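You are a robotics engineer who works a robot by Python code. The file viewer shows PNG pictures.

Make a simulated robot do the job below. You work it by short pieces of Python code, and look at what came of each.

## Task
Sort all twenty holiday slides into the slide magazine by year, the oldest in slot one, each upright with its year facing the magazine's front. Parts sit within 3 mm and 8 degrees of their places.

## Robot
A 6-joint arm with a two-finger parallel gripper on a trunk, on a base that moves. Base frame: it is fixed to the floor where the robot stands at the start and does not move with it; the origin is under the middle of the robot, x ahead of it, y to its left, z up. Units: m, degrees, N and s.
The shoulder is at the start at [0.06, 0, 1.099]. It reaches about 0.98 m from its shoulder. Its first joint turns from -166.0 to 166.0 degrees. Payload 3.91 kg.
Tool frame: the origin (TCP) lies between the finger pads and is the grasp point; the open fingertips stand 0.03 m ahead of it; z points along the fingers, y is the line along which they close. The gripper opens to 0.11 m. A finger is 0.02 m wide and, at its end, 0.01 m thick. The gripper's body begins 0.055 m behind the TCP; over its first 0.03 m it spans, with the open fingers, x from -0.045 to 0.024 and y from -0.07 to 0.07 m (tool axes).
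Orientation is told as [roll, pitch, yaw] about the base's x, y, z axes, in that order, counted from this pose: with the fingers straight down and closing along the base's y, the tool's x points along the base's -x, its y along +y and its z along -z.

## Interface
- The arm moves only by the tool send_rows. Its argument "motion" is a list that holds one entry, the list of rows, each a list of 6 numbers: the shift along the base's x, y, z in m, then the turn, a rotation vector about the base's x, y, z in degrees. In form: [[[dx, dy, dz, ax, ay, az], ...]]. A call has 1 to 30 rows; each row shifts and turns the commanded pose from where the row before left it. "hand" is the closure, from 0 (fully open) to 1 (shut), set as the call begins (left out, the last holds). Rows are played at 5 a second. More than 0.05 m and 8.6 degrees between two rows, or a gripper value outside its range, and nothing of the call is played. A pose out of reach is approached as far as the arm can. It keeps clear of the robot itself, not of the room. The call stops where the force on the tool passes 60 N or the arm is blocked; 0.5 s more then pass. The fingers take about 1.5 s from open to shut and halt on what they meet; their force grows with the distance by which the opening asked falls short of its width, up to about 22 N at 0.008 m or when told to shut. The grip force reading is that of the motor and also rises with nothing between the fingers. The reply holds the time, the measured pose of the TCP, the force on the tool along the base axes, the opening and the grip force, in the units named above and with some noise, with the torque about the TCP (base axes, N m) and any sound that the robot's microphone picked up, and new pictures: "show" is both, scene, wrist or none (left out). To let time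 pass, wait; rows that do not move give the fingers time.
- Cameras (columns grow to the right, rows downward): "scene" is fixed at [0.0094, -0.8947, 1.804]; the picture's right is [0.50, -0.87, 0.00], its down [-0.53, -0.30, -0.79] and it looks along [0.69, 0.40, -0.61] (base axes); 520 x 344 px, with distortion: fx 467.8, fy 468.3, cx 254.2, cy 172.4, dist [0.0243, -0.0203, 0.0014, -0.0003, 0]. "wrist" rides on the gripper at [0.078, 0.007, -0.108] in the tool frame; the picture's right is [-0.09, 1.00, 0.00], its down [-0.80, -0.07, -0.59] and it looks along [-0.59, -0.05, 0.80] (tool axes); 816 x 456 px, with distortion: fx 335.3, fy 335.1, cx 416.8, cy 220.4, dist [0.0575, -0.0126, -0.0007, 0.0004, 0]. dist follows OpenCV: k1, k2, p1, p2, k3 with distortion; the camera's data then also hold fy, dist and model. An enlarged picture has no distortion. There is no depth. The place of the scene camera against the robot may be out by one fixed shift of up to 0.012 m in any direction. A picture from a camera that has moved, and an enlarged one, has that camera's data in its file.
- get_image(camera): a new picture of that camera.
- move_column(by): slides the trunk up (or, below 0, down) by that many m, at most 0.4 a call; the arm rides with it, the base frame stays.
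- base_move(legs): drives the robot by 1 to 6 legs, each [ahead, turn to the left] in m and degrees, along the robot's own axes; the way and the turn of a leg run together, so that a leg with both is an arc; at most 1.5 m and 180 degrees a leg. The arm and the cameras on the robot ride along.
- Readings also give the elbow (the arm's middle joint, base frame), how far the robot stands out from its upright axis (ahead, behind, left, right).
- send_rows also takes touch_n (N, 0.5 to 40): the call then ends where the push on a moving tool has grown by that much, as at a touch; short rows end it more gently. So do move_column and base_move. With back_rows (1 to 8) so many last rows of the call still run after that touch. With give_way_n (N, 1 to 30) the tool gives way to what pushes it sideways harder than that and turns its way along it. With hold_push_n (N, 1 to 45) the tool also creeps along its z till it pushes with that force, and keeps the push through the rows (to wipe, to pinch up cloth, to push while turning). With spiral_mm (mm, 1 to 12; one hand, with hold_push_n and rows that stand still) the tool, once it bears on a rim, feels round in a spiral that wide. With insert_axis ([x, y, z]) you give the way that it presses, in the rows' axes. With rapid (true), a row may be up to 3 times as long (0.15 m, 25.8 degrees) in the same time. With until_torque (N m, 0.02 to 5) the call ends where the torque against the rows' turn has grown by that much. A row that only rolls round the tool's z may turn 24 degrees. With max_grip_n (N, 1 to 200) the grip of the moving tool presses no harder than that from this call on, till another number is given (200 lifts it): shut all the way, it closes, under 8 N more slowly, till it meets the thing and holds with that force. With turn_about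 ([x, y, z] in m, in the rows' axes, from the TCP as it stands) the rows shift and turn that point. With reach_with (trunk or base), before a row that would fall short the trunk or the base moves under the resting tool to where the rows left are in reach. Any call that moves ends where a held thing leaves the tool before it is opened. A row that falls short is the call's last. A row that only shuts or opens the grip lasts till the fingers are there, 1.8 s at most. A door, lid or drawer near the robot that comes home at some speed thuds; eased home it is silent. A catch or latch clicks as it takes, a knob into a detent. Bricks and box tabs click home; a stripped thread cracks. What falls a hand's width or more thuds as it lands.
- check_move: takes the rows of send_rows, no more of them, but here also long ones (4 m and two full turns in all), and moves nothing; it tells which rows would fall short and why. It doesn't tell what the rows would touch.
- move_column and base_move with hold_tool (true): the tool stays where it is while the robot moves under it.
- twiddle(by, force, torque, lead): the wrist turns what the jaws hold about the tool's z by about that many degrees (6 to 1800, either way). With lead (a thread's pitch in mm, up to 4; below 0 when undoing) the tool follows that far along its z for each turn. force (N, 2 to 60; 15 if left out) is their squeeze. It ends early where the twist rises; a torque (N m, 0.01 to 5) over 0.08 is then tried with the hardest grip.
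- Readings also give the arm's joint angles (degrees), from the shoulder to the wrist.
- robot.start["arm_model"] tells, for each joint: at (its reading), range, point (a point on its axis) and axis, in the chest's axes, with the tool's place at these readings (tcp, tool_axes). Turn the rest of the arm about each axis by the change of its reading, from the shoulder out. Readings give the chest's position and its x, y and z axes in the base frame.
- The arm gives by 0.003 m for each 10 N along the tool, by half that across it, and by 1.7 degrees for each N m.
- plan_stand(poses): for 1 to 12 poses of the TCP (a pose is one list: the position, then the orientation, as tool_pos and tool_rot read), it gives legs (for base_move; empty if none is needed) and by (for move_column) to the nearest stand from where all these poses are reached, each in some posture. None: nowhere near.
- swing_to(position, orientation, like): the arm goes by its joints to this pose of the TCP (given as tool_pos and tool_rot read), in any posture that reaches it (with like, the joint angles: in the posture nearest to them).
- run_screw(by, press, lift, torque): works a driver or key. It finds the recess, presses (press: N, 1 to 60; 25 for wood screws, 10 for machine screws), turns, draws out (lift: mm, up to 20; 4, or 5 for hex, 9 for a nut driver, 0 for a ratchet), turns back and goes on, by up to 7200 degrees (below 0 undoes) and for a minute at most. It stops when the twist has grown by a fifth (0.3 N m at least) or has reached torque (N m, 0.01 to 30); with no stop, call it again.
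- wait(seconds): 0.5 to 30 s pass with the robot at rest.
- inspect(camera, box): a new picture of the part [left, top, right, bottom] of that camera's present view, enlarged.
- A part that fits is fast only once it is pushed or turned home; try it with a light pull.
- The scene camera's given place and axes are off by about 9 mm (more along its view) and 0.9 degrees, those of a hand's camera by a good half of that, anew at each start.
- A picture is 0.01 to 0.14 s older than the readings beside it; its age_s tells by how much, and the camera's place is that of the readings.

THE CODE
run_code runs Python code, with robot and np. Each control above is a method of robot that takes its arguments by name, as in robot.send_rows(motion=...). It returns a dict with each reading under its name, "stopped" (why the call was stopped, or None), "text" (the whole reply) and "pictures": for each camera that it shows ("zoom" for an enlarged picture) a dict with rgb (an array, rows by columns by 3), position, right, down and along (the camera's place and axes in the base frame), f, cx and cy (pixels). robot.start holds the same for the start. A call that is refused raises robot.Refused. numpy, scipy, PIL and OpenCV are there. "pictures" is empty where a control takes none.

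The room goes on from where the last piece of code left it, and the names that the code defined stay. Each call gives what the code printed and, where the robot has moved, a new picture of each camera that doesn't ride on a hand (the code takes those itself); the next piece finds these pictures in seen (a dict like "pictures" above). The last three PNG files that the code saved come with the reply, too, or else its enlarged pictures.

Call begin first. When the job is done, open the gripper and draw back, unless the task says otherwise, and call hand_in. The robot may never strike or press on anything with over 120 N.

Request:
begin()

```text
The code runs in /workdir/runs/start0.
time_s: 0.0
tool_pos: [0.1634, -0.4273, 1.2063]
tool_rot: [0.0, -0.1, 0.0]
ft_force: [-0.3, -0.2, 0.0]
wrist_torque: [0.03, 0.02, 0.0]
finger_gap: 0.11
grip_force: 0.0
joint angles: [76.4, 5.6, 0.0, 103.1, 0.0, 71.4, -76.4]
elbow: [0.0778, -0.0757, 1.4944]
trunk travel left (down, up): [-0.524, 0.086]
robot x, y, heading: [0.0006, -0.0009, 0.1]
stands out: [0.26, 0.26, 0.263, 0.497]
chest position: [-0.0003, -0.0007, 1.0983]
chest axes: [[1.0, 0.0001, 0.0], [-0.0001, 1.0, 0.0], [0.0, 0.0, 1.0]]
at 0 s; pictures: scene
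```

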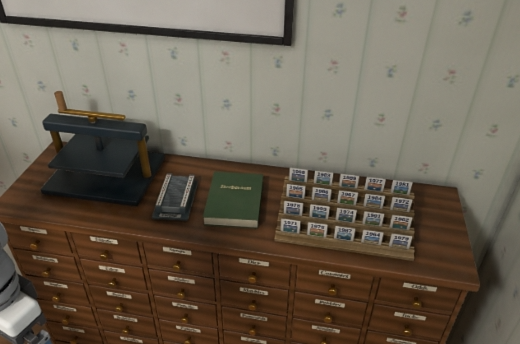

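```python
print(robot.start.keys())
print(robot.start['text'] if 'text' in robot.start else '')
print(robot.start['arm_model'])
from PIL import Image
r=robot.inspect(camera='scene', box=[260,150,430,265])
Image.fromarray(r['pictures']['zoom']['rgb']).save('a.png')
print({k:v for k,v in r['pictures']['zoom'].items() if k!='rgb'}, r['pictures']['zoom']['rgb'].shape)
r=robot.inspect(camera='scene', box=[130,160,220,230])
Image.fromarray(r['pictures']['zoom']['rgb']).save('b.png')
r=robot.get_image(camera='wrist')
Image.fromarray(r['pictures']['wrist']['rgb']).save('c.png')
print({k:v for k,v in r['pictures']['wrist'].items() if k!='rgb'})
```

```text
dict_keys(['stopped', 'text', 'time_s', 'tool_pos', 'tool_rot', 'ft_force', 'wrist_torque', 'finger_gap', 'grip_force', 'joint angles', 'elbow', 'trunk travel left (down, up)', 'robot x, y, heading', 'stands out', 'chest position', 'chest axes', 'pictures', 'arm_model'])
time_s: 0.0
tool_pos: [0.1634, -0.4273, 1.2063]
tool_rot: [0.0, -0.1, 0.0]
ft_force: [-0.3, -0.2, 0.0]
wrist_torque: [0.03, 0.02, 0.0]
finger_gap: 0.11
grip_force: 0.0
joint angles: [76.4, 5.6, 0.0, 103.1, 0.0, 71.4, -76.4]
elbow: [0.0778, -0.0757, 1.4944]
trunk travel left (down, up): [-0.524, 0.086]
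robot x, y, heading: [0.0006, -0.0009, 0.1]
stands out: [0.26, 0.26, 0.263, 0.497]
chest position: [-0.0003, -0.0007, 1.0983]
chest axes: [[1.0, 0.0001, 0.0], [-0.0001, 1.0, 0.0], [0.0, 0.0, 1.0]]
{'at': [76.39, 5.56, 0.0, 103.05, 0.0, 71.39, -76.4], 'range': [[-164.0, 164.0], [-84.0, 118.0], [0.0, 0.0], [2.0, 147.0], [-164.0, 164.0], [-115.0, 115.0], [-172.0, 172.0]], 'point': [[0.06, 0.0, -0.1598], [0.06, 0.0, 0.0002], [0.0628, -0.0113, 0.1196], [0.078, -0.0742, 0.3946], [0.1072, -0.195, 0.3926], [0.1633, -0.4268, 0.3123], [0.1633, -0.4268, 0.2423]], 'axis': [[0.0, 0.0, -1.0], [0.9719, 0.2352, 0.0], [0.0, 0.0, 0.0], [0.9719, 0.2352, 0.0], [0.2229, -0.9211, -0.3192], [0.9719, 0.2353, -0.0001], [-0.0001, 0.0, -1.0]], 'slides': [False, False, False, False, False, False, False], 'tcp': [0.1633, -0.4268, 0.1073], 'tool_axes': [[-1.0, -0.0001, 0.0001], [-0.0001, 1.0, 0.0], [-0.0001, 0.0, -1.0]]}
{'position': array([ 0.0094, -0.8947,  1.804 ]), 'right': array([ 0.4984, -0.867 ,  0.    ]), 'down': array([-0.5274, -0.3032, -0.7937]), 'along': array([ 0.6881,  0.3956, -0.6083]), 'f': 1414.0, 'cx': -13.9, 'cy': 67.5, 'age_s': 0.106} (347, 520, 3)
{'position': array([ 0.0861, -0.4201,  1.3143]), 'right': array([ 0.0883,  0.9961, -0.0014]), 'down': array([ 0.8014, -0.0703,  0.5941]), 'along': array([ 0.5917, -0.0535, -0.8044]), 'f': 335.3, 'cx': 416.8, 'cy': 220.4, 'fy': 335.1, 'dist': array([ 0.0575, -0.0126, -0.0007,  0.0004,  0.    ]), 'model': 'radial', 'age_s': 0.046}
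at 0 s; pictures: a.png, b.png, c.png
```

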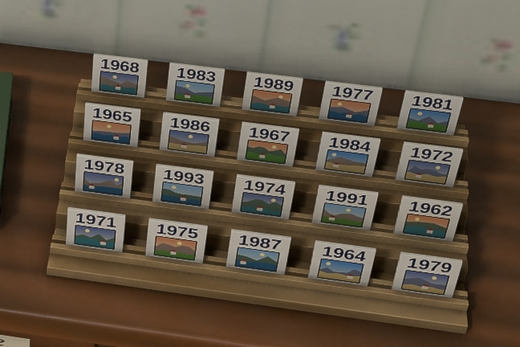

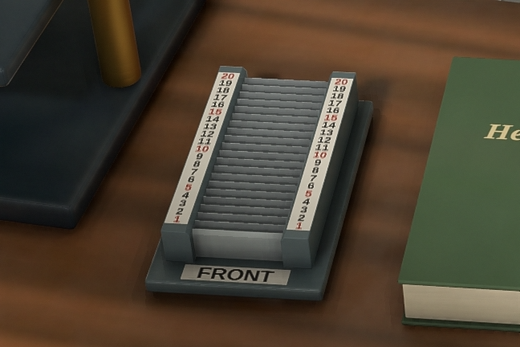

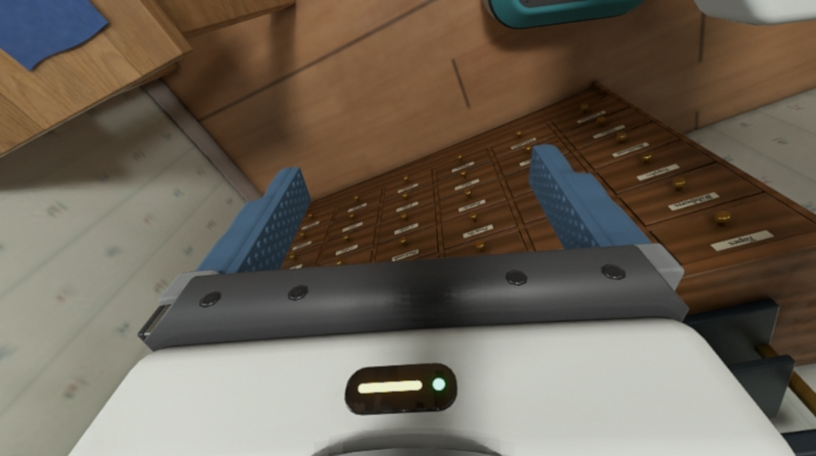

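```python
import cv2
from scipy.spatial.transform import Rotation as Rot
np.set_printoptions(precision=4, suppress=True)
def ray(p,u,v):
    fx=p['f']; fy=p.get('fy',fx)
    if 'dist' in p and p['dist'] is not None:
        K=np.array([[fx,0,p['cx']],[0,fy,p['cy']],[0,0,1]])
        x,y=cv2.undistortPoints(np.array([[[u,v]]],float),K,np.array(p['dist'],float)).ravel()
    else:
        x,y=(u-p['cx'])/fx,(v-p['cy'])/fy
    d=np.array(p['along'])+x*np.array(p['right'])+y*np.array(p['down'])
    return np.array(p['position']),d/np.linalg.norm(d)
def onz(p,u,v,z):
    o,d=ray(p,u,v); return o+d*(z-o[2])/d[2]
S=robot.start['pictures']['scene']
for z in (0.8,0.9,1.0):
    print(z)
    for n,(u,v) in dict(frontR=(479,287),backR=(457,188),frontL=(0,216),backL=(55,141),magFL=(155,219),magFR=(186,220),magBR=(194,177),rackFL=(275,240),rackFR=(414,259)).items():
        print(' ',n,onz(S,u,v,z))
Image.fromarray(cv2.resize(S['rgb'],None,fx=2.5,fy=2.5,interpolation=cv2.INTER_CUBIC)).save('a.png')
```

```text
0.8
  frontR [ 1.0097 -1.0105  0.8   ]
  backR [ 1.4116 -0.8772  0.8   ]
  frontL [0.5551 0.3369 0.8   ]
  backL [0.9356 0.5227 0.8   ]
  magFL [ 0.7842 -0.0924  0.8   ]
  magFR [ 0.8285 -0.179   0.8   ]
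  magBR [ 1.0179 -0.0731  0.8   ]
  rackFL [ 0.8904 -0.4594  0.8   ]
  rackFR [ 1.0218 -0.8353  0.8   ]
0.9
  frontR [ 0.9101 -0.999   0.9   ]
  backR [ 1.2719 -0.8789  0.9   ]
  frontL [0.5007 0.2142 0.9   ]
  backL [0.8434 0.3815 0.9   ]
  magFL [ 0.707  -0.1723  0.9   ]
  magFR [ 0.7469 -0.2502  0.9   ]
  magBR [ 0.9174 -0.1549  0.9   ]
  rackFL [ 0.8027 -0.5027  0.9   ]
  rackFR [ 0.921  -0.8412  0.9   ]
1.0
  frontR [ 0.8104 -0.9874  1.    ]
  backR [ 1.1322 -0.8807  1.    ]
  frontL [0.4464 0.0915 1.    ]
  backL [0.7511 0.2404 1.    ]
  magFL [ 0.6299 -0.2522  1.    ]
  magFR [ 0.6653 -0.3215  1.    ]
  magBR [ 0.817  -0.2368  1.    ]
  rackFL [ 0.7149 -0.5461  1.    ]
  rackFR [ 0.8201 -0.8472  1.    ]
at 0 s; pictures: a.png
```

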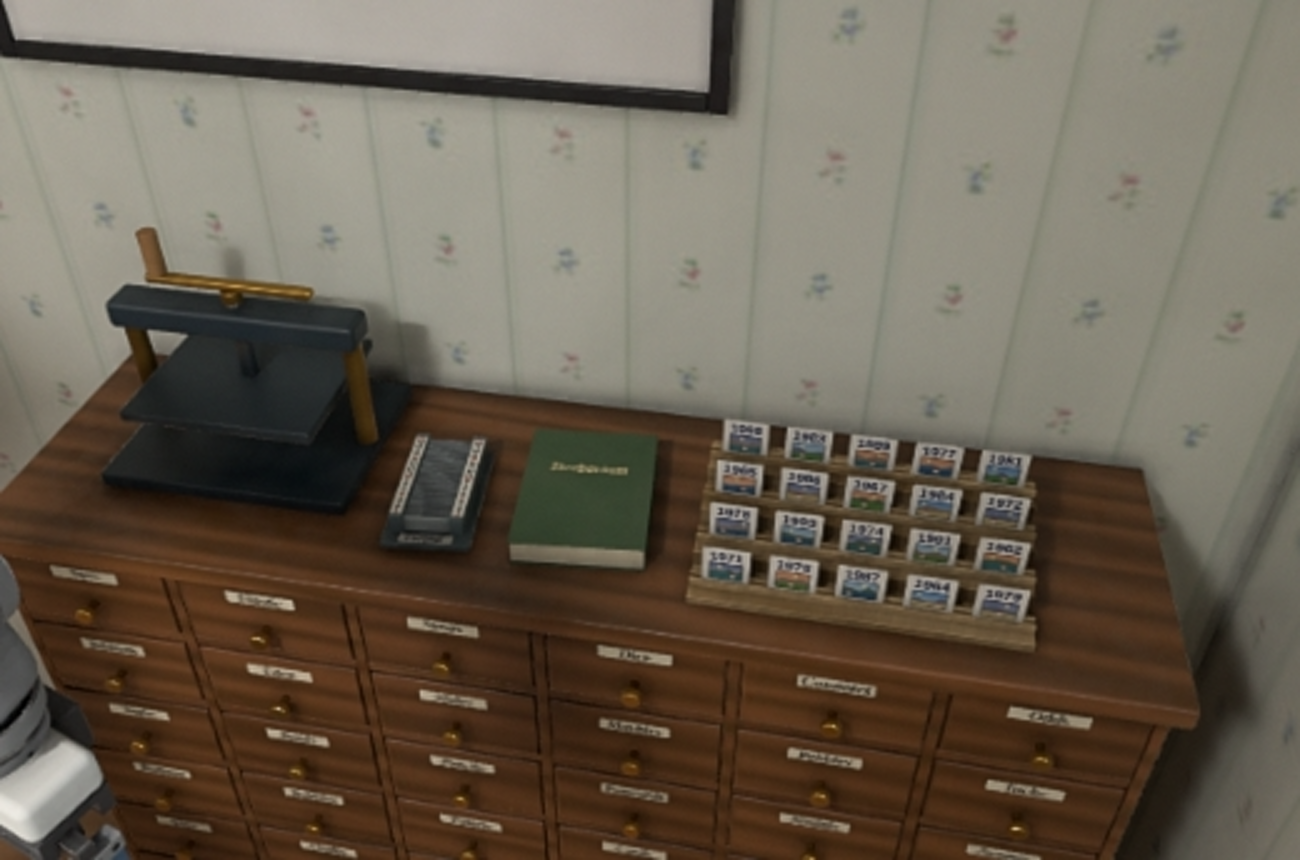

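```python
W=robot.get_image(camera='wrist')['pictures']['wrist']
for z in (0.45,0.6,0.75):
    print(z,[onz(W,u,v,z) for u,v in [(190,50),(0,155),(145,0)]])
print('floor',[onz(W,u,v,0) for u,v in [(597,85),(300,203),(150,85),(258,197),(295,5),(185,37),(560,25)]])
```

```text
0.45 [array([ 0.1963, -0.9497,  0.45  ]), array([ 0.4086, -1.5707,  0.45  ]), array([ 0.1003, -0.9947,  0.45  ])]
0.6 [array([ 0.1772, -0.8578,  0.6   ]), array([ 0.3526, -1.371 ,  0.6   ]), array([ 0.0978, -0.8949,  0.6   ])]
0.75 [array([ 0.1581, -0.7659,  0.75  ]), array([ 0.2966, -1.1713,  0.75  ]), array([ 0.0954, -0.7952,  0.75  ])]
floor [array([0.4931, 0.2085, 0.    ]), array([ 0.9049, -1.0416,  0.    ]), array([ 0.3548, -1.4256,  0.    ]), array([ 0.8566, -1.2213,  0.    ]), array([ 0.1522, -0.8249,  0.    ]), array([ 0.2148, -1.2222,  0.    ]), array([0.2857, 0.0409, 0.    ])]
at 0 s; pictures: none, as the robot has not moved
```

```python
R0=np.diag([-1.,1.,-1.])
def rotm(rpy): return Rot.from_euler('xyz',rpy,degrees=True).as_matrix()@R0
def torpy(R): return Rot.from_matrix(R@R0).as_euler('xyz',degrees=True)
last=robot.wait(seconds=0.5)
def brief(r):
    print('t',r['time_s'],'pos',r['tool_pos'],'rot',r['tool_rot'],'F',r['ft_force'],'gap',r['finger_gap'],'grip',r['grip_force'],'stop',r['stopped'])
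def mkrows(p0,Ra,p1,Rb,step=0.04,astep=7.):
    dp=np.array(p1,float)-np.array(p0,float)
    rv=Rot.from_matrix(Rb@Ra.T).as_rotvec(degrees=True)
    n=int(max(1,np.ceil(np.linalg.norm(dp)/step),np.ceil(np.linalg.norm(rv)/astep)))
    return [list(map(float,np.r_[dp/n,rv/n]))]*n
def send(rows,**kw):
    global last
    for i in range(0,len(rows),30):
        last=robot.send_rows(motion=[rows[i:i+30]],**kw)
        if last['stopped']: break
    return last
def goto(p=None,R=None,step=0.04,astep=7.,**kw):
    p0=np.array(last['tool_pos']);Ra=rotm(last['tool_rot'])
    if p is None:p=p0
    if R is None:R=Ra
    return send(mkrows(p0,Ra,p,R,step,astep),**kw)
def wpic(name=None):
    p=robot.get_image(camera='wrist')['pictures']['wrist']
    if name: Image.fromarray(p['rgb']).save(name)
    return p
r=goto([0.1634,-0.4273,1.3],rotm([0,0,-70]));brief(r)
W1=wpic('a.png')
r=goto([0.25,-0.45,1.35],rotm([0,0,-45]));brief(r)
W2=wpic('b.png')
print(r['text'])
```

```text
t 3.2 pos [0.163, -0.427, 1.2988] rot [-0.2, 0.2, -70.0] F [0.5, 0.4, -0.4] gap 0.11 grip 0.0 stop None
t 4.4 pos [0.2481, -0.4507, 1.3494] rot [0.4, 0.0, -44.9] F [-0.3, 0.4, -0.1] gap 0.11 grip 0.0 stop None
time_s: 4.4
tool_pos: [0.2481, -0.4507, 1.3494]
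tool_rot: [0.4, 0.0, -44.9]
ft_force: [-0.3, 0.4, -0.1]
wrist_torque: [-0.03, 0.0, 0.0]
finger_gap: 0.11
grip_force: 0.0
joint angles: [67.3, 12.7, 0.0, 71.6, 0.3, 95.8, -22.3]
elbow: [0.1074, -0.113, 1.4792]
joints allow a turn about the tool's z of: [190.0, -150.0]
trunk travel left (down, up): [-0.524, 0.086]
robot x, y, heading: [0.0006, -0.0009, 0.1]
stands out: [0.307, 0.26, 0.263, 0.508]
chest position: [-0.0007, -0.0007, 1.0983]
chest axes: [[1.0, 0.0001, 0.0004], [-0.0001, 1.0, 0.0], [-0.0004, 0.0, 1.0]]
at 4 s; pictures: scene, a.png, b.png
```

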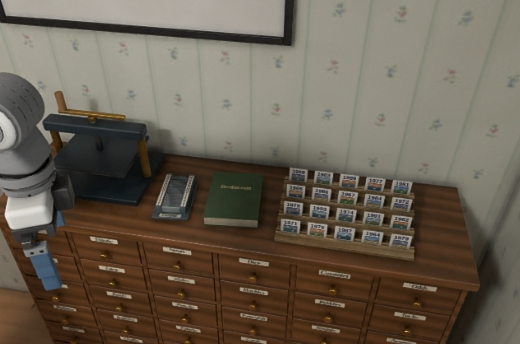

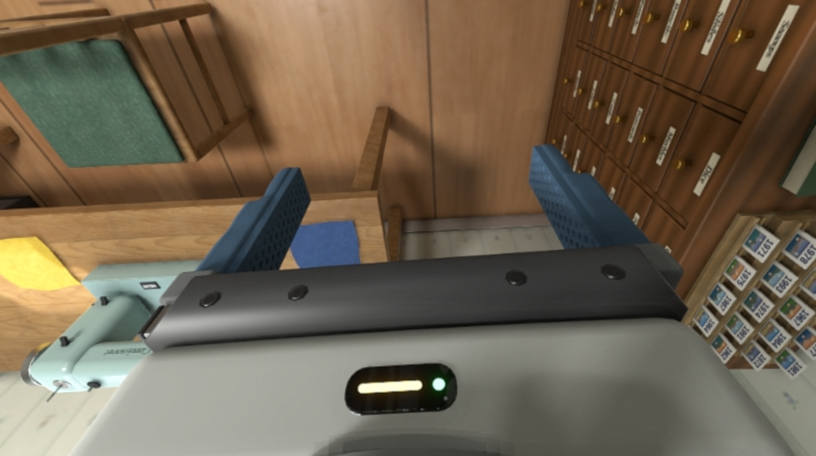

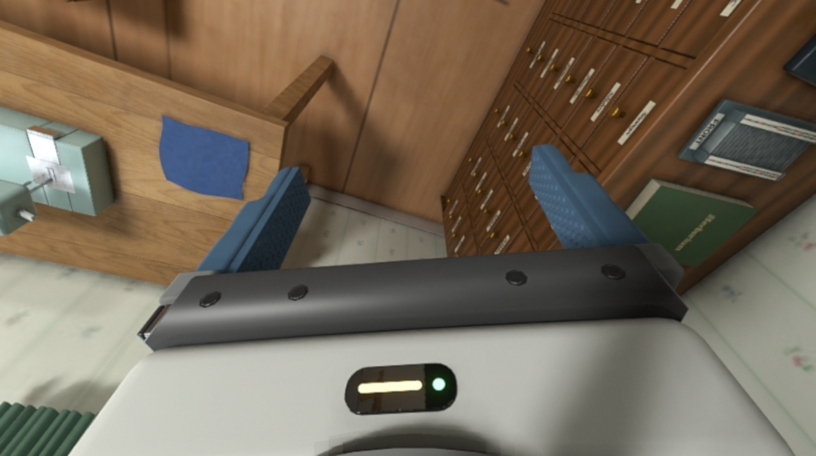

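```python
def tri(obs):
    A=np.zeros((3,3));b=np.zeros(3)
    rs=[ray(*o) for o in obs]
    for o,d in rs:
        M=np.eye(3)-np.outer(d,d);A+=M;b+=M@o
    x=np.linalg.solve(A,b)
    return x,[round(float(np.linalg.norm(np.cross(x-o,d))),4) for o,d in rs]
print('table corner',tri([(W,190,50),(W1,378,192),(W2,287,123)]))
print('leg',onz(W1,384,108,0),onz(W2,328,58,0))
print('chair',onz(W1,250,112,0),onz(W1,210,5,0),onz(W1,195,160,0.45),onz(W1,120,15,0.45))
print('mag FR',tri([(S,186.5,220.5),(W2,680,155)]))
print('book FL top',tri([(S,204,217),(W2,663,183)]))
print('rack FL',tri([(S,275,240),(W1,738,213)]))
print('1971',tri([(S,290.5,226),(W1,760,245)]))
```

```text
table corner (array([ 0.1592, -0.772 ,  0.7395]), [0.0004, 0.0016, 0.0015])
leg [ 0.1241 -0.8272 -0.    ] [ 0.1191 -0.8253  0.    ]
chair [-0.4082 -0.9924  0.    ] [-0.5242 -0.6448  0.    ] [-0.3961 -0.987   0.45  ] [-0.5143 -0.6312  0.45  ]
mag FR (array([ 0.6799, -0.3062,  0.9662]), [0.0096, 0.0096])
book FL top (array([ 0.6995, -0.3478,  0.9789]), [0.0118, 0.0118])
rack FL (array([ 0.7456, -0.5307,  0.9456]), [0.0135, 0.0135])
1971 (array([ 0.7745, -0.5583,  0.985 ]), [0.0121, 0.0121])
at 4 s; pictures: none, as the robot has not moved
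```

```python
r=goto([0.38,-0.15,1.35],rotm([0,0,0]));brief(r)
r=robot.base_move(legs=[[0,-54.5],[0.575,0],[0,73]]);last=r
print(r['text'])
W3=wpic('a.png')
```

```text
t 6.6 pos [0.3806, -0.1492, 1.3508] rot [-0.4, 0.2, 0.2] F [0.6, 0.4, -0.3] gap 0.11 grip 0.1 stop None
time_s: 18.6
tool_pos: [0.6125, -0.7476, 1.3518]
tool_rot: [-0.2, 0.1, -25.2]
ft_force: [0.5, 0.4, 1.0]
wrist_torque: [-0.04, 0.01, 0.01]
finger_gap: 0.11
grip_force: 0.1
joint angles: [25.1, -7.2, 0.0, 94.3, -0.1, 92.9, -25.1]
elbow: [0.3768, -0.4637, 1.499]
trunk travel left (down, up): [-0.524, 0.086]
robot x, y, heading: [0.3299, -0.4447, -25.3]
stands out: [0.433, 0.26, 0.263, 0.263]
chest position: [0.3314, -0.448, 1.0986]
chest axes: [[0.905, -0.4253, -0.0002], [0.4253, 0.905, -0.0001], [0.0002, 0.0, 1.0]]
stops so far: 1
stopped in leg 3: the robot was blocked (base on something outside, left, 0.21 m up); the commanded pose is now the measured one
at 19 s; pictures: scene, a.png
```

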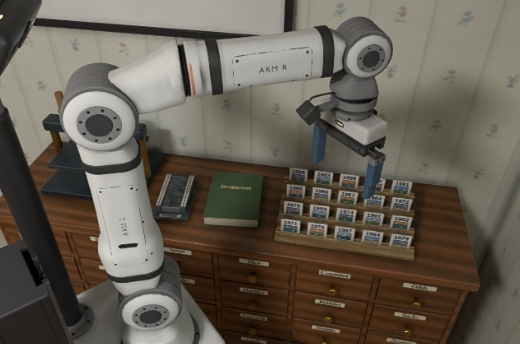

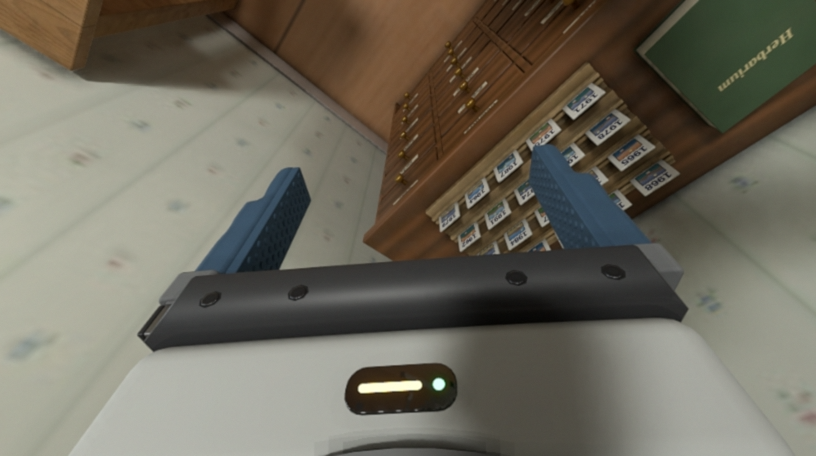

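```python
r=robot.base_move(legs=[[-0.025,0]]);last=r
print(r['text'])
TH=18.6
def room(a,l,z):
    t=np.radians(TH);return np.array([a*np.cos(t)-l*np.sin(t),a*np.sin(t)+l*np.cos(t),z])
def toroom(p):
    t=np.radians(TH);return np.array([p[0]*np.cos(t)+p[1]*np.sin(t),-p[0]*np.sin(t)+p[1]*np.cos(t),p[2]])
r=goto(room(0.62,-0.52,1.25),rotm([0,0,TH]));brief(r)
W4=wpic('a.png')
print(r['text'])
```

```text
time_s: 20.1
tool_pos: [0.5876, -0.7376, 1.3518]
tool_rot: [-0.1, 0.1, -25.5]
ft_force: [-0.2, 0.6, -0.6]
wrist_torque: [0.0, -0.02, -0.03]
finger_gap: 0.11
grip_force: 0.1
joint angles: [25.1, -7.2, 0.0, 94.3, -0.1, 92.9, -25.1]
elbow: [0.358, -0.4571, 1.4988]
trunk travel left (down, up): [-0.524, 0.086]
robot x, y, heading: [0.3097, -0.4376, -25.6]
stands out: [0.433, 0.26, 0.263, 0.263]
chest position: [0.3087, -0.4379, 1.0971]
chest axes: [[0.9023, -0.4311, 0.0003], [0.4311, 0.9023, 0.0], [-0.0002, 0.0002, 1.0]]
stops so far: 1
t 23.1 pos [0.7544, -0.2979, 1.2483] rot [0.0, -0.1, 18.7] F [-0.4, -0.9, 0.0] gap 0.11 grip 0.1 stop None
time_s: 23.1
tool_pos: [0.7544, -0.2979, 1.2483]
tool_rot: [0.0, -0.1, 18.7]
ft_force: [-0.4, -0.9, 0.0]
wrist_torque: [0.03, 0.01, -0.05]
finger_gap: 0.11
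grip_force: 0.1
joint angles: [-48.6, 2.6, 0.0, 99.9, 0.0, 77.4, 4.4]
elbow: [0.4143, -0.444, 1.4938]
joints allow a turn about the tool's z of: [160.0, -170.0]
trunk travel left (down, up): [-0.524, 0.086]
robot x, y, heading: [0.3097, -0.4376, -25.6]
stands out: [0.398, 0.26, 0.377, 0.263]
chest position: [0.3086, -0.4382, 1.0971]
chest axes: [[0.9024, -0.431, 0.0002], [0.431, 0.9024, 0.0003], [-0.0004, -0.0002, 1.0]]
stops so far: 1
at 23 s; pictures: scene, a.png
```

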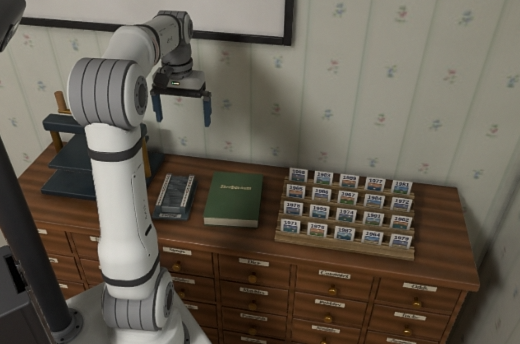

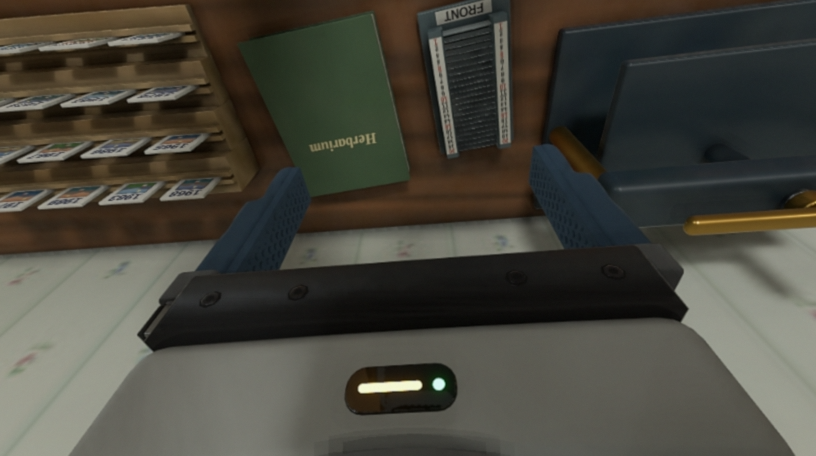

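```python
def zoom(box,name=None):
    p=robot.inspect(camera='wrist',box=box)['pictures']['zoom']
    if name: Image.fromarray(p['rgb']).save(name)
    return p
Z4=zoom([380,0,560,170],'c.png')
r=goto(room(0.57,-0.48,1.13),rotm([0,0,TH]));brief(r)
W5=wpic('a.png')
Z5=zoom([280,0,560,260],'b.png')
print(Z5['rgb'].shape,{k:v for k,v in Z5.items() if k!='rgb'})
```

```text
t 24.4 pos [0.6962, -0.269, 1.1298] rot [0.1, -0.1, 18.7] F [-0.3, -0.4, -0.1] gap 0.11 grip 0.1 stop None
(453, 816, 3) {'position': array([ 0.6206, -0.2893,  1.2382]), 'right': array([-0.2353,  0.9719,  0.0011]), 'down': array([0.7807, 0.1884, 0.5959]), 'along': array([ 0.579,  0.141, -0.803]), 'f': 594.9, 'cx': 402.5, 'cy': 382.3, 'age_s': 0.035}
at 24 s; pictures: scene, c.png, a.png, b.png
```

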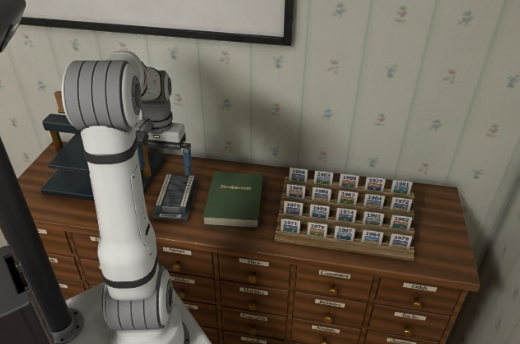

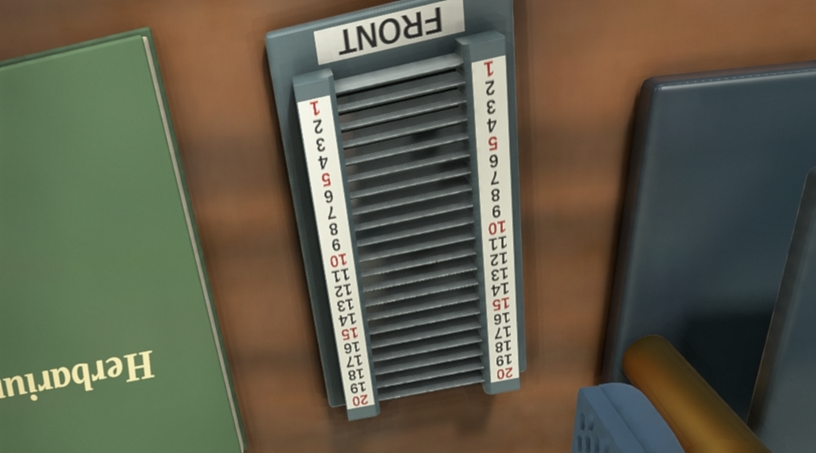

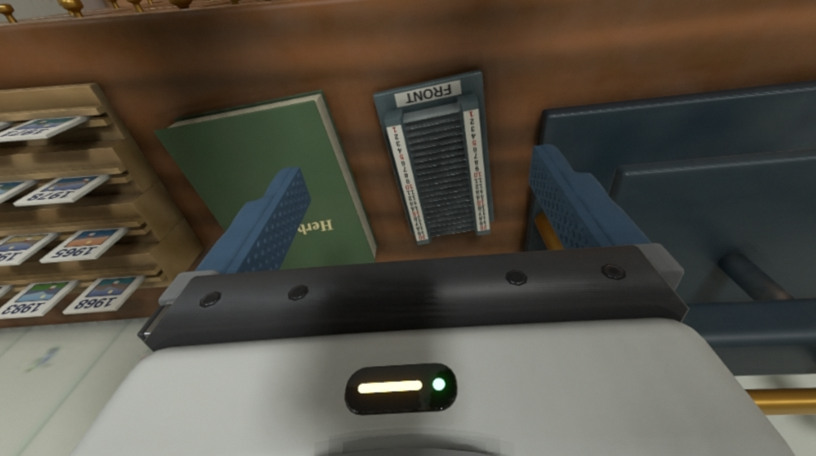

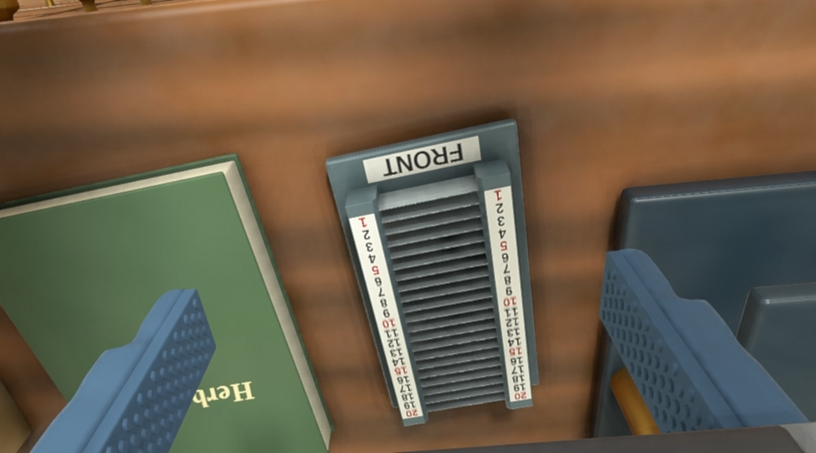

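```python
A=[(297,102),(330,95),(347,409),(374,404),(472,62),(505,54),(492,382),(518,378),(265,33),(315,32),(463,0)]
B=[(349,217),(374,213),(402,420),(422,417),(484,191),(511,186),(509,403),(530,399),(326,158),(363,160),(479,135)]
for a,b in zip(A,B):
    x,e=tri([(Z4,*a),(Z5,*b)]);print(x,toroom(x),e)
print('press post', toroom(tri([(Z4,655,350),(Z5,628,378)])[0]))
print('press base', toroom(tri([(Z4,648,80),(Z5,625,190)])[0]))
print('book', toroom(tri([(Z4,148,28),(Z5,236,155)])[0]))
```

```text
[ 0.7369 -0.2896  0.9438] [ 0.606  -0.5095  0.9438] [0.0007, 0.0007]
[ 0.731  -0.2777  0.946 ] [ 0.6043 -0.4963  0.946 ] [0.0006, 0.0006]
[ 0.8584 -0.2324  0.9486] [ 0.7394 -0.494   0.9486] [0.0006, 0.0006]
[ 0.8525 -0.2207  0.9493] [ 0.7375 -0.4811  0.9493] [0.0006, 0.0006]
[ 0.7065 -0.2277  0.9491] [ 0.597  -0.4412  0.9491] [0.0005, 0.0005]
[ 0.7009 -0.2163  0.9499] [ 0.5953 -0.4285  0.9499] [0.0008, 0.0008]
[ 0.8279 -0.1711  0.9508] [ 0.7301 -0.4262  0.9508] [0.0, 0.0]
[ 0.8243 -0.1583  0.9473] [ 0.7308 -0.413   0.9473] [0.0003, 0.0003]
[ 0.7194 -0.3072  0.915 ] [ 0.5839 -0.5206  0.915 ] [0.0006, 0.0006]
[ 0.7135 -0.2879  0.9233] [ 0.5844 -0.5004  0.9233] [0.0005, 0.0005]
[ 0.689  -0.2325  0.9175] [ 0.5789 -0.4401  0.9175] [0.0004, 0.0004]
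press post [ 0.724  -0.3505  0.9424]
press base [ 0.6138 -0.3619  0.9191]
book [ 0.5785 -0.5686  0.9125]
at 24 s; pictures: none, as the robot has not moved
```

```python
r=goto(room(0.60,-0.54,1.22),rotm([0,0,TH]));brief(r)
r=goto(room(0.66,-0.56,1.22),rotm([0,0,115]));brief(r)
W6=wpic('a.png')
r=goto(room(0.66,-0.51,1.08),rotm([0,0,115]));brief(r)
W7=wpic('b.png')
Z7=zoom([270,0,570,200],'c.png')
print(r['text'])
```

```text
t 25.5 pos [0.7396, -0.3233, 1.2211] rot [-0.2, 0.1, 18.7] F [0.4, -0.1, 0.2] gap 0.11 grip 0.1 stop None
t 28.7 pos [0.8028, -0.3197, 1.2223] rot [0.1, 0.1, 114.7] F [0.0, 0.4, 0.9] gap 0.11 grip 0.1 stop None
t 29.9 pos [0.7872, -0.2716, 1.0802] rot [0.1, 0.1, 114.7] F [-0.5, -0.9, -0.7] gap 0.11 grip 0.1 stop None
time_s: 29.9
tool_pos: [0.7872, -0.2716, 1.0802]
tool_rot: [0.1, 0.1, 114.7]
ft_force: [-0.5, -0.9, -0.7]
wrist_torque: [-0.02, 0.02, -0.02]
finger_gap: 0.11
grip_force: 0.1
joint angles: [-50.0, 15.8, 0.0, 110.2, -0.2, 54.0, -90.1]
elbow: [0.4958, -0.4043, 1.4726]
joints allow a turn about the tool's z of: [260.0, -80.0]
trunk travel left (down, up): [-0.524, 0.086]
robot x, y, heading: [0.3097, -0.4376, -25.6]
stands out: [0.44, 0.26, 0.418, 0.263]
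chest position: [0.3091, -0.4381, 1.0971]
chest axes: [[0.9024, -0.431, -0.0001], [0.431, 0.9024, 0.0], [0.0001, -0.0001, 1.0]]
stops so far: 1
at 30 s; pictures: scene, a.png, b.png, c.png
```

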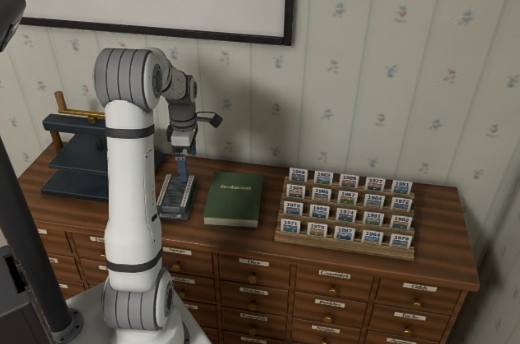

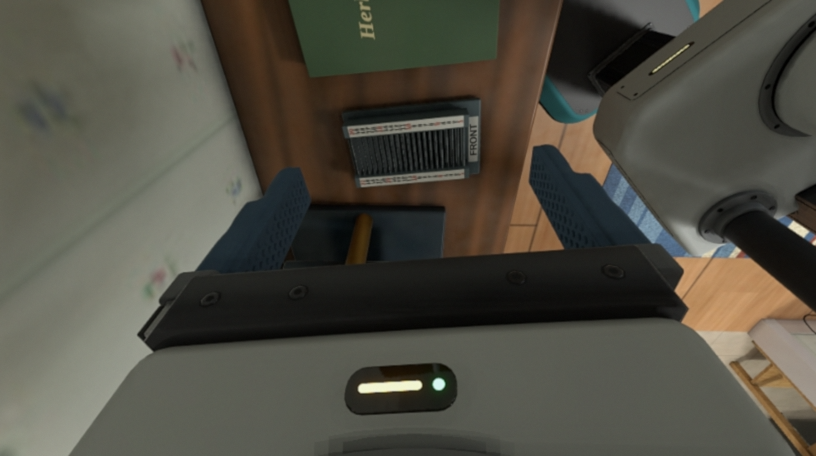

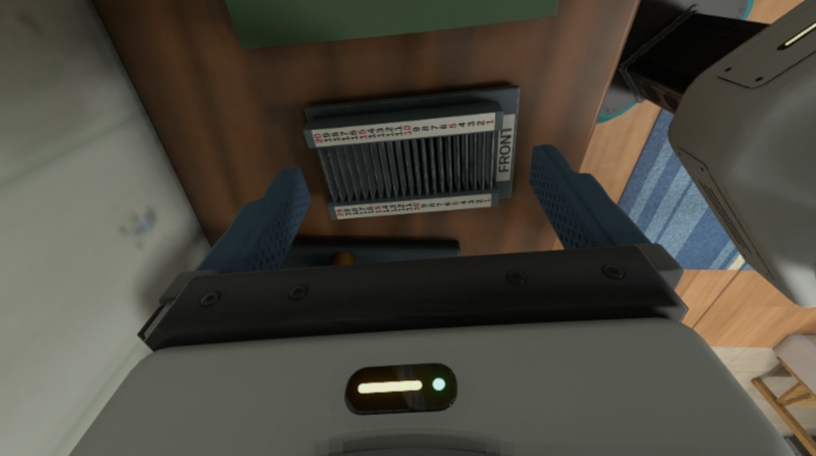

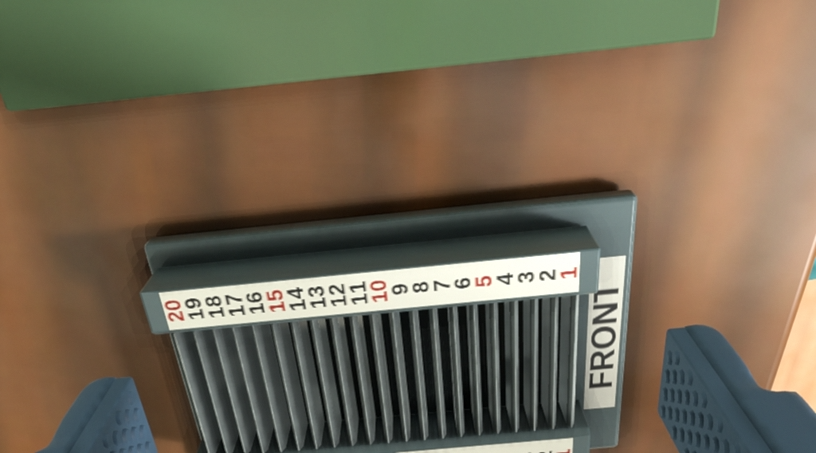

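```python
Z7b=zoom([295,80,535,230],'a.png')
r=goto(room(0.665,-0.475,1.03),rotm([0,0,115]));brief(r)
W8=wpic()
Z8=zoom([270,30,570,220],'b.png')
Z8b=zoom([400,60,540,190],'c.png')
```

```text
t 30.6 pos [0.7828, -0.2389, 1.0299] rot [0.1, 0.2, 115.2] F [0.4, -1.0, 0.5] gap 0.11 grip 0.1 stop None
at 31 s; pictures: scene, a.png, b.png, c.png
```

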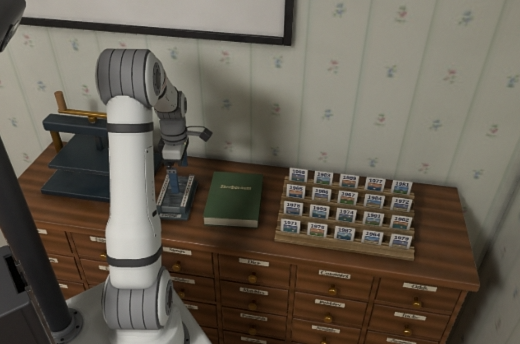

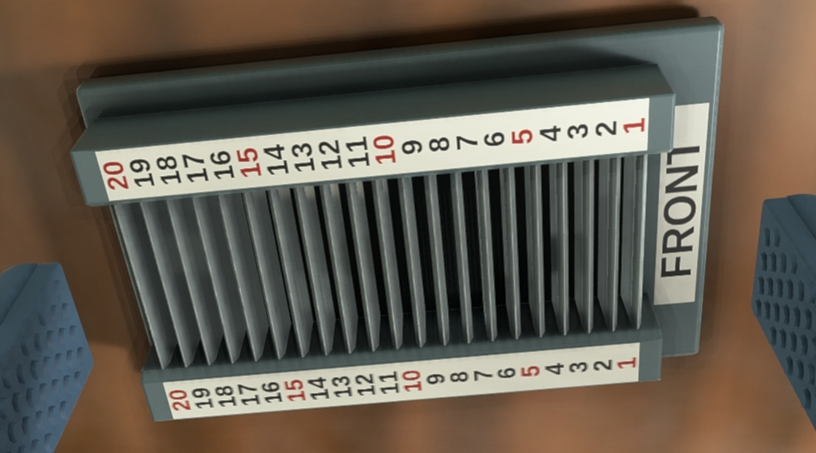

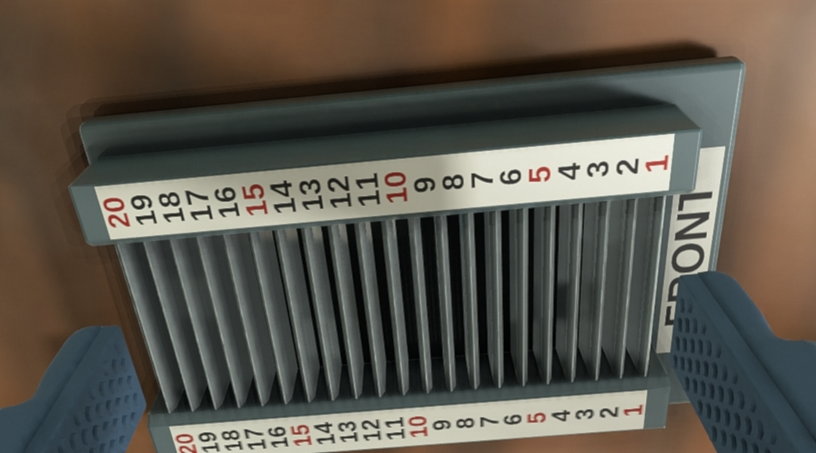

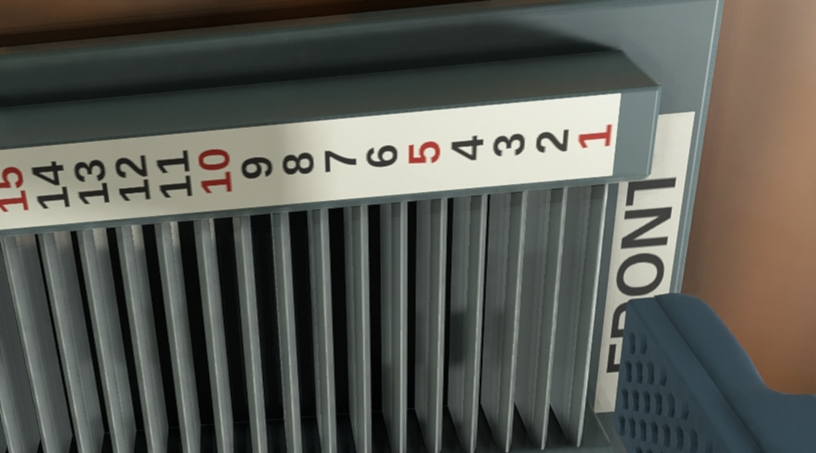

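```python
r=goto(room(0.665,-0.52,1.16),rotm([0,0,115]));brief(r)
r=goto(room(0.64,-0.90,1.16),rotm([0,0,TH+90]));brief(r)
W9=wpic('a.png')
Z9=zoom([230,0,600,250],'b.png')
r=goto(room(0.56,-0.90,1.16),rotm([0,0,TH]));brief(r)
W10=wpic('c.png')
print(r['text'])
```

```text
t 31.9 pos [0.7971, -0.2851, 1.1595] rot [-0.6, -0.5, 115.0] F [0.9, 0.6, -0.7] gap 0.11 grip 0.1 stop None
t 34.3 pos [0.8896, -0.6449, 1.1583] rot [0.3, -0.1, 109.2] F [0.2, 0.5, -0.8] gap 0.11 grip 0.0 stop None
t 37.3 pos [0.822, -0.6762, 1.1591] rot [0.2, 0.1, 18.2] F [-0.9, -0.1, 0.8] gap 0.11 grip 0.2 stop None
time_s: 37.3
tool_pos: [0.822, -0.6762, 1.1591]
tool_rot: [0.2, 0.1, 18.2]
ft_force: [-0.9, -0.1, 0.8]
wrist_torque: [0.03, -0.03, 0.02]
finger_gap: 0.11
grip_force: 0.2
joint angles: [-0.7, 16.6, 0.0, 96.0, 0.1, 67.6, -43.0]
elbow: [0.4996, -0.5258, 1.4678]
joints allow a turn about the tool's z of: [210.0, -130.0]
trunk travel left (down, up): [-0.524, 0.086]
robot x, y, heading: [0.3097, -0.4376, -25.6]
stands out: [0.622, 0.26, 0.263, 0.263]
chest position: [0.309, -0.4381, 1.0971]
chest axes: [[0.9024, -0.431, 0.0], [0.431, 0.9024, 0.0], [0.0, 0.0, 1.0]]
stops so far: 1
at 37 s; pictures: scene, a.png, b.png, c.png
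```

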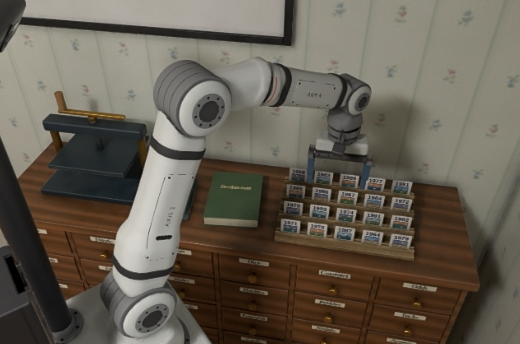

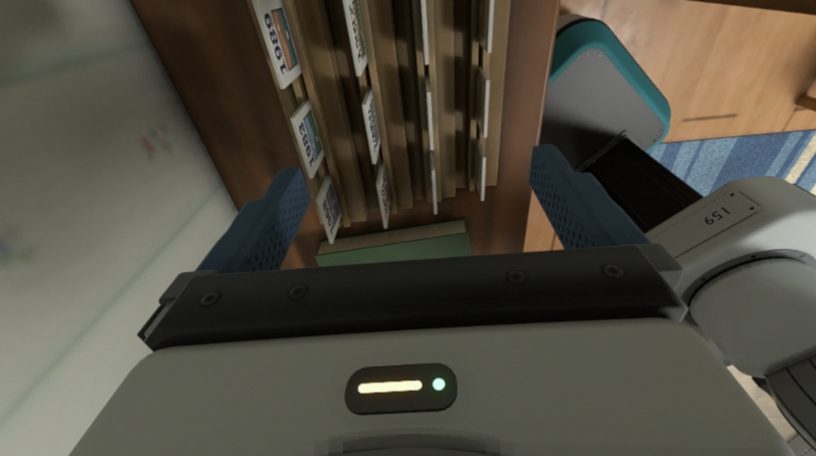

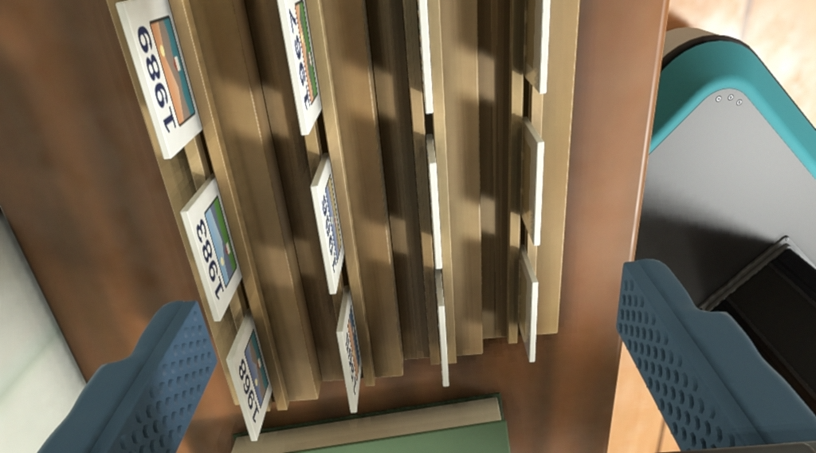

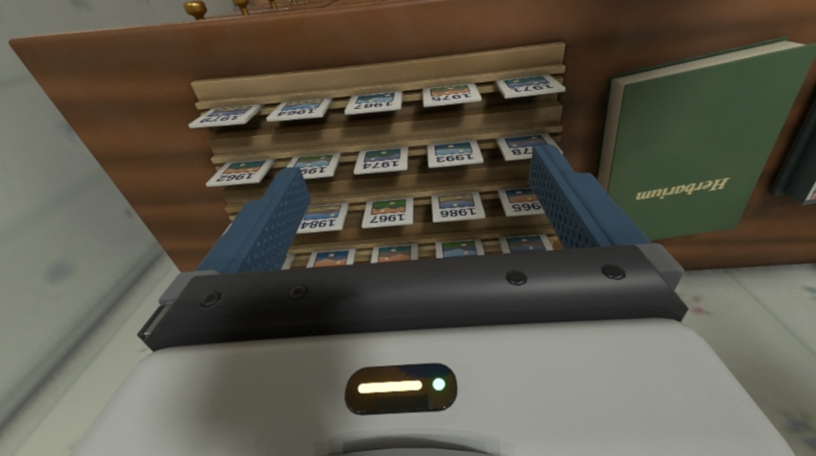

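```python
for n,o in dict(handle=[(S,124.5,117),(W4,686,226)],bar=[(S,144,128),(W4,607,178)],plate=[(S,123,174),(W4,627,61),(W5,622,168)]).items():
    x,e=tri(o);print(n,toroom(x),e)
print('wall',toroom(onz(W4,420,226,0.912)))
r=goto(room(0.50,-0.90,1.13),rotm([0,0,TH]),hand=1.0);brief(r)
r=goto(room(0.52,-0.90,1.13),Rot.from_euler('z',TH,degrees=True).as_matrix()@rotm([0,-35,0]));brief(r)
W11=wpic('a.png')
```

```text
handle [ 0.738  -0.2981  1.1365] [0.0146, 0.0146]
bar [ 0.6608 -0.3918  1.1665] [0.0134, 0.0134]
plate [ 0.6221 -0.3328  1.0342] [0.019, 0.0095, 0.0108]
wall [ 0.8823 -0.5415  0.912 ]
t 38.7 pos [0.7608, -0.6947, 1.1291] rot [-0.3, -0.1, 18.5] F [0.0, 0.3, 0.4] gap 0.0042 grip 0.0 stop None
t 40.1 pos [0.78, -0.6876, 1.1315] rot [0.3, -34.8, 18.6] F [-0.1, 0.0, -0.6] gap 0.0 grip 12.5 stop None
at 40 s; pictures: scene, a.png
```

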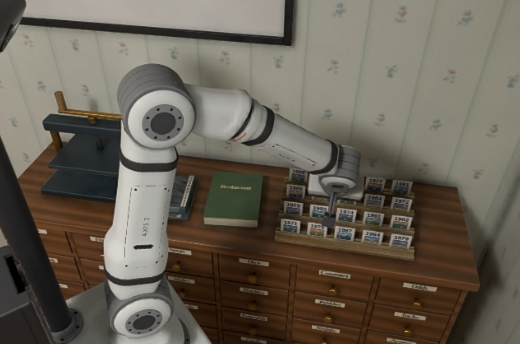

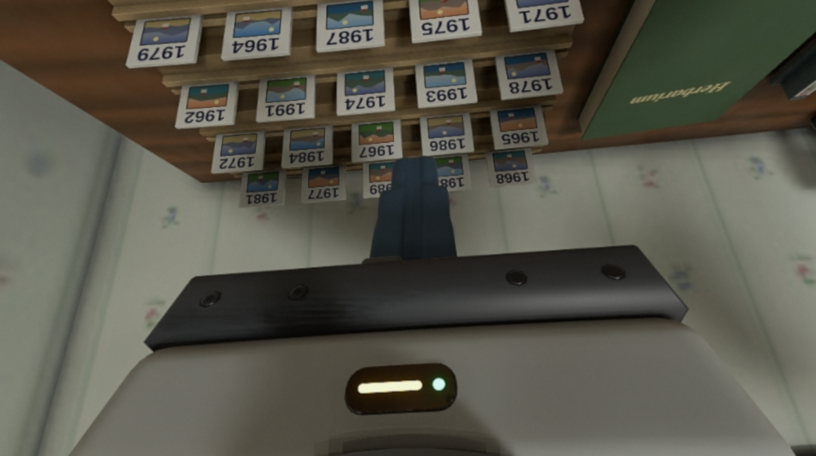

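```python
r=goto(room(0.52,-0.90,1.13),Rot.from_euler('z',TH,degrees=True).as_matrix()@rotm([0,-24,0]),hand=0.0)
last=robot.wait(seconds=1.5)
W12=wpic()
Z12=zoom([130,0,610,268]);Image.fromarray(Z12['rgb'][::-1,::-1]).save('a.png')
r=goto(room(0.58,-0.90,1.15),Rot.from_euler('z',TH,degrees=True).as_matrix()@rotm([0,-26,0]))
Z13=zoom([170,0,590,236]);Image.fromarray(Z13['rgb'][::-1,::-1]).save('b.png')
```

```text
at 44 s; pictures: scene, a.png, b.png
```

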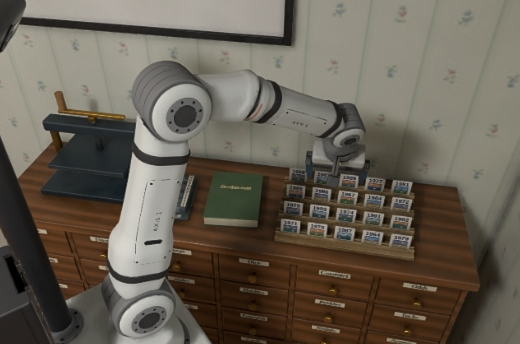

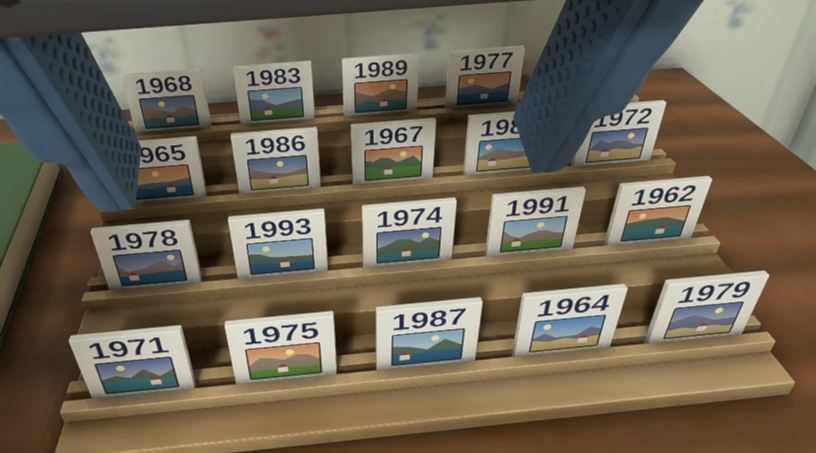

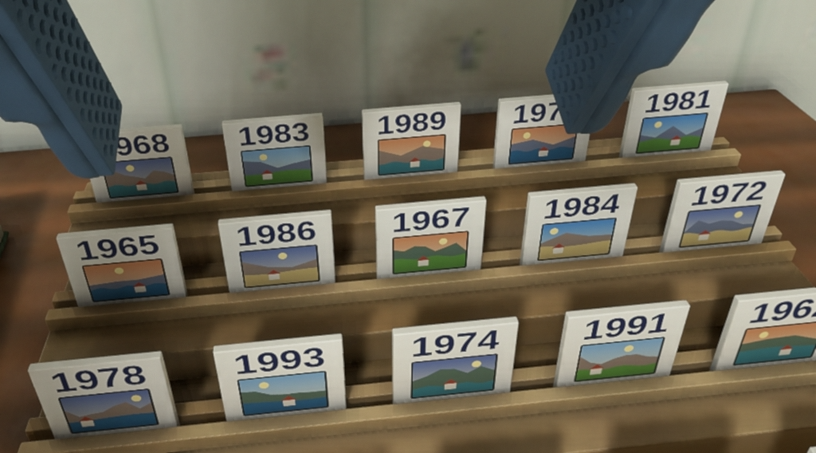

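```python
for i in range(5):
    r=robot.inspect(camera='wrist',box=[300,0,500,112]);p=r['pictures']['zoom']
    print(r.get('tool_pos'),r.get('tool_rot'),p['position'],p['along'],p['right'],p['f'],p['cx'],p['cy'],r.get('time_s'))
print(r['text'])
for i in range(5):
    r=robot.wait(seconds=0.5);print(r['tool_pos'],r['tool_rot'],r['robot x, y, heading'],r['chest position'],r['ft_force'])
```

```text
None None [ 0.7228 -0.6987  1.2145] [ 0.8549  0.2326 -0.4637] [-0.2436  0.9691  0.0369] 1383.2 476.0 891.8 None
None None [ 0.7228 -0.6987  1.2145] [ 0.8549  0.2326 -0.4637] [-0.2436  0.9691  0.0369] 1383.2 476.0 891.8 None
None None [ 0.7228 -0.6987  1.2145] [ 0.8549  0.2326 -0.4637] [-0.2436  0.9691  0.0369] 1383.2 476.0 891.8 None
None None [ 0.7228 -0.6987  1.2145] [ 0.8549  0.2326 -0.4637] [-0.2436  0.9691  0.0369] 1383.2 476.0 891.8 None
None None [ 0.7228 -0.6987  1.2145] [ 0.8549  0.2326 -0.4637] [-0.2436  0.9691  0.0369] 1383.2 476.0 891.8 None
4.13 times; it has an f, cx and cy of its own
[0.8353, -0.6672, 1.1512] [-0.1, -26.1, 18.6] [0.3097, -0.4376, -25.6] [0.3091, -0.438, 1.0971] [0.0, -0.2, -0.2]
[0.8353, -0.6672, 1.1512] [-0.1, -26.1, 18.6] [0.3097, -0.4376, -25.6] [0.3091, -0.4381, 1.0971] [-0.5, -0.8, 0.3]
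[0.8353, -0.6672, 1.1512] [-0.1, -26.1, 18.6] [0.3097, -0.4376, -25.6] [0.3091, -0.4381, 1.0971] [-0.2, -0.7, 0.1]
[0.8353, -0.6672, 1.1512] [-0.1, -26.1, 18.6] [0.3097, -0.4376, -25.6] [0.3091, -0.4381, 1.0971] [0.1, 0.0, -0.9]
[0.8353, -0.6672, 1.1512] [-0.1, -26.1, 18.6] [0.3097, -0.4376, -25.6] [0.3091, -0.4381, 1.0971] [-0.2, 0.6, 0.3]
at 46 s; pictures: scene, 058_zoom.png, 059_zoom.png, 060_zoom.png
```

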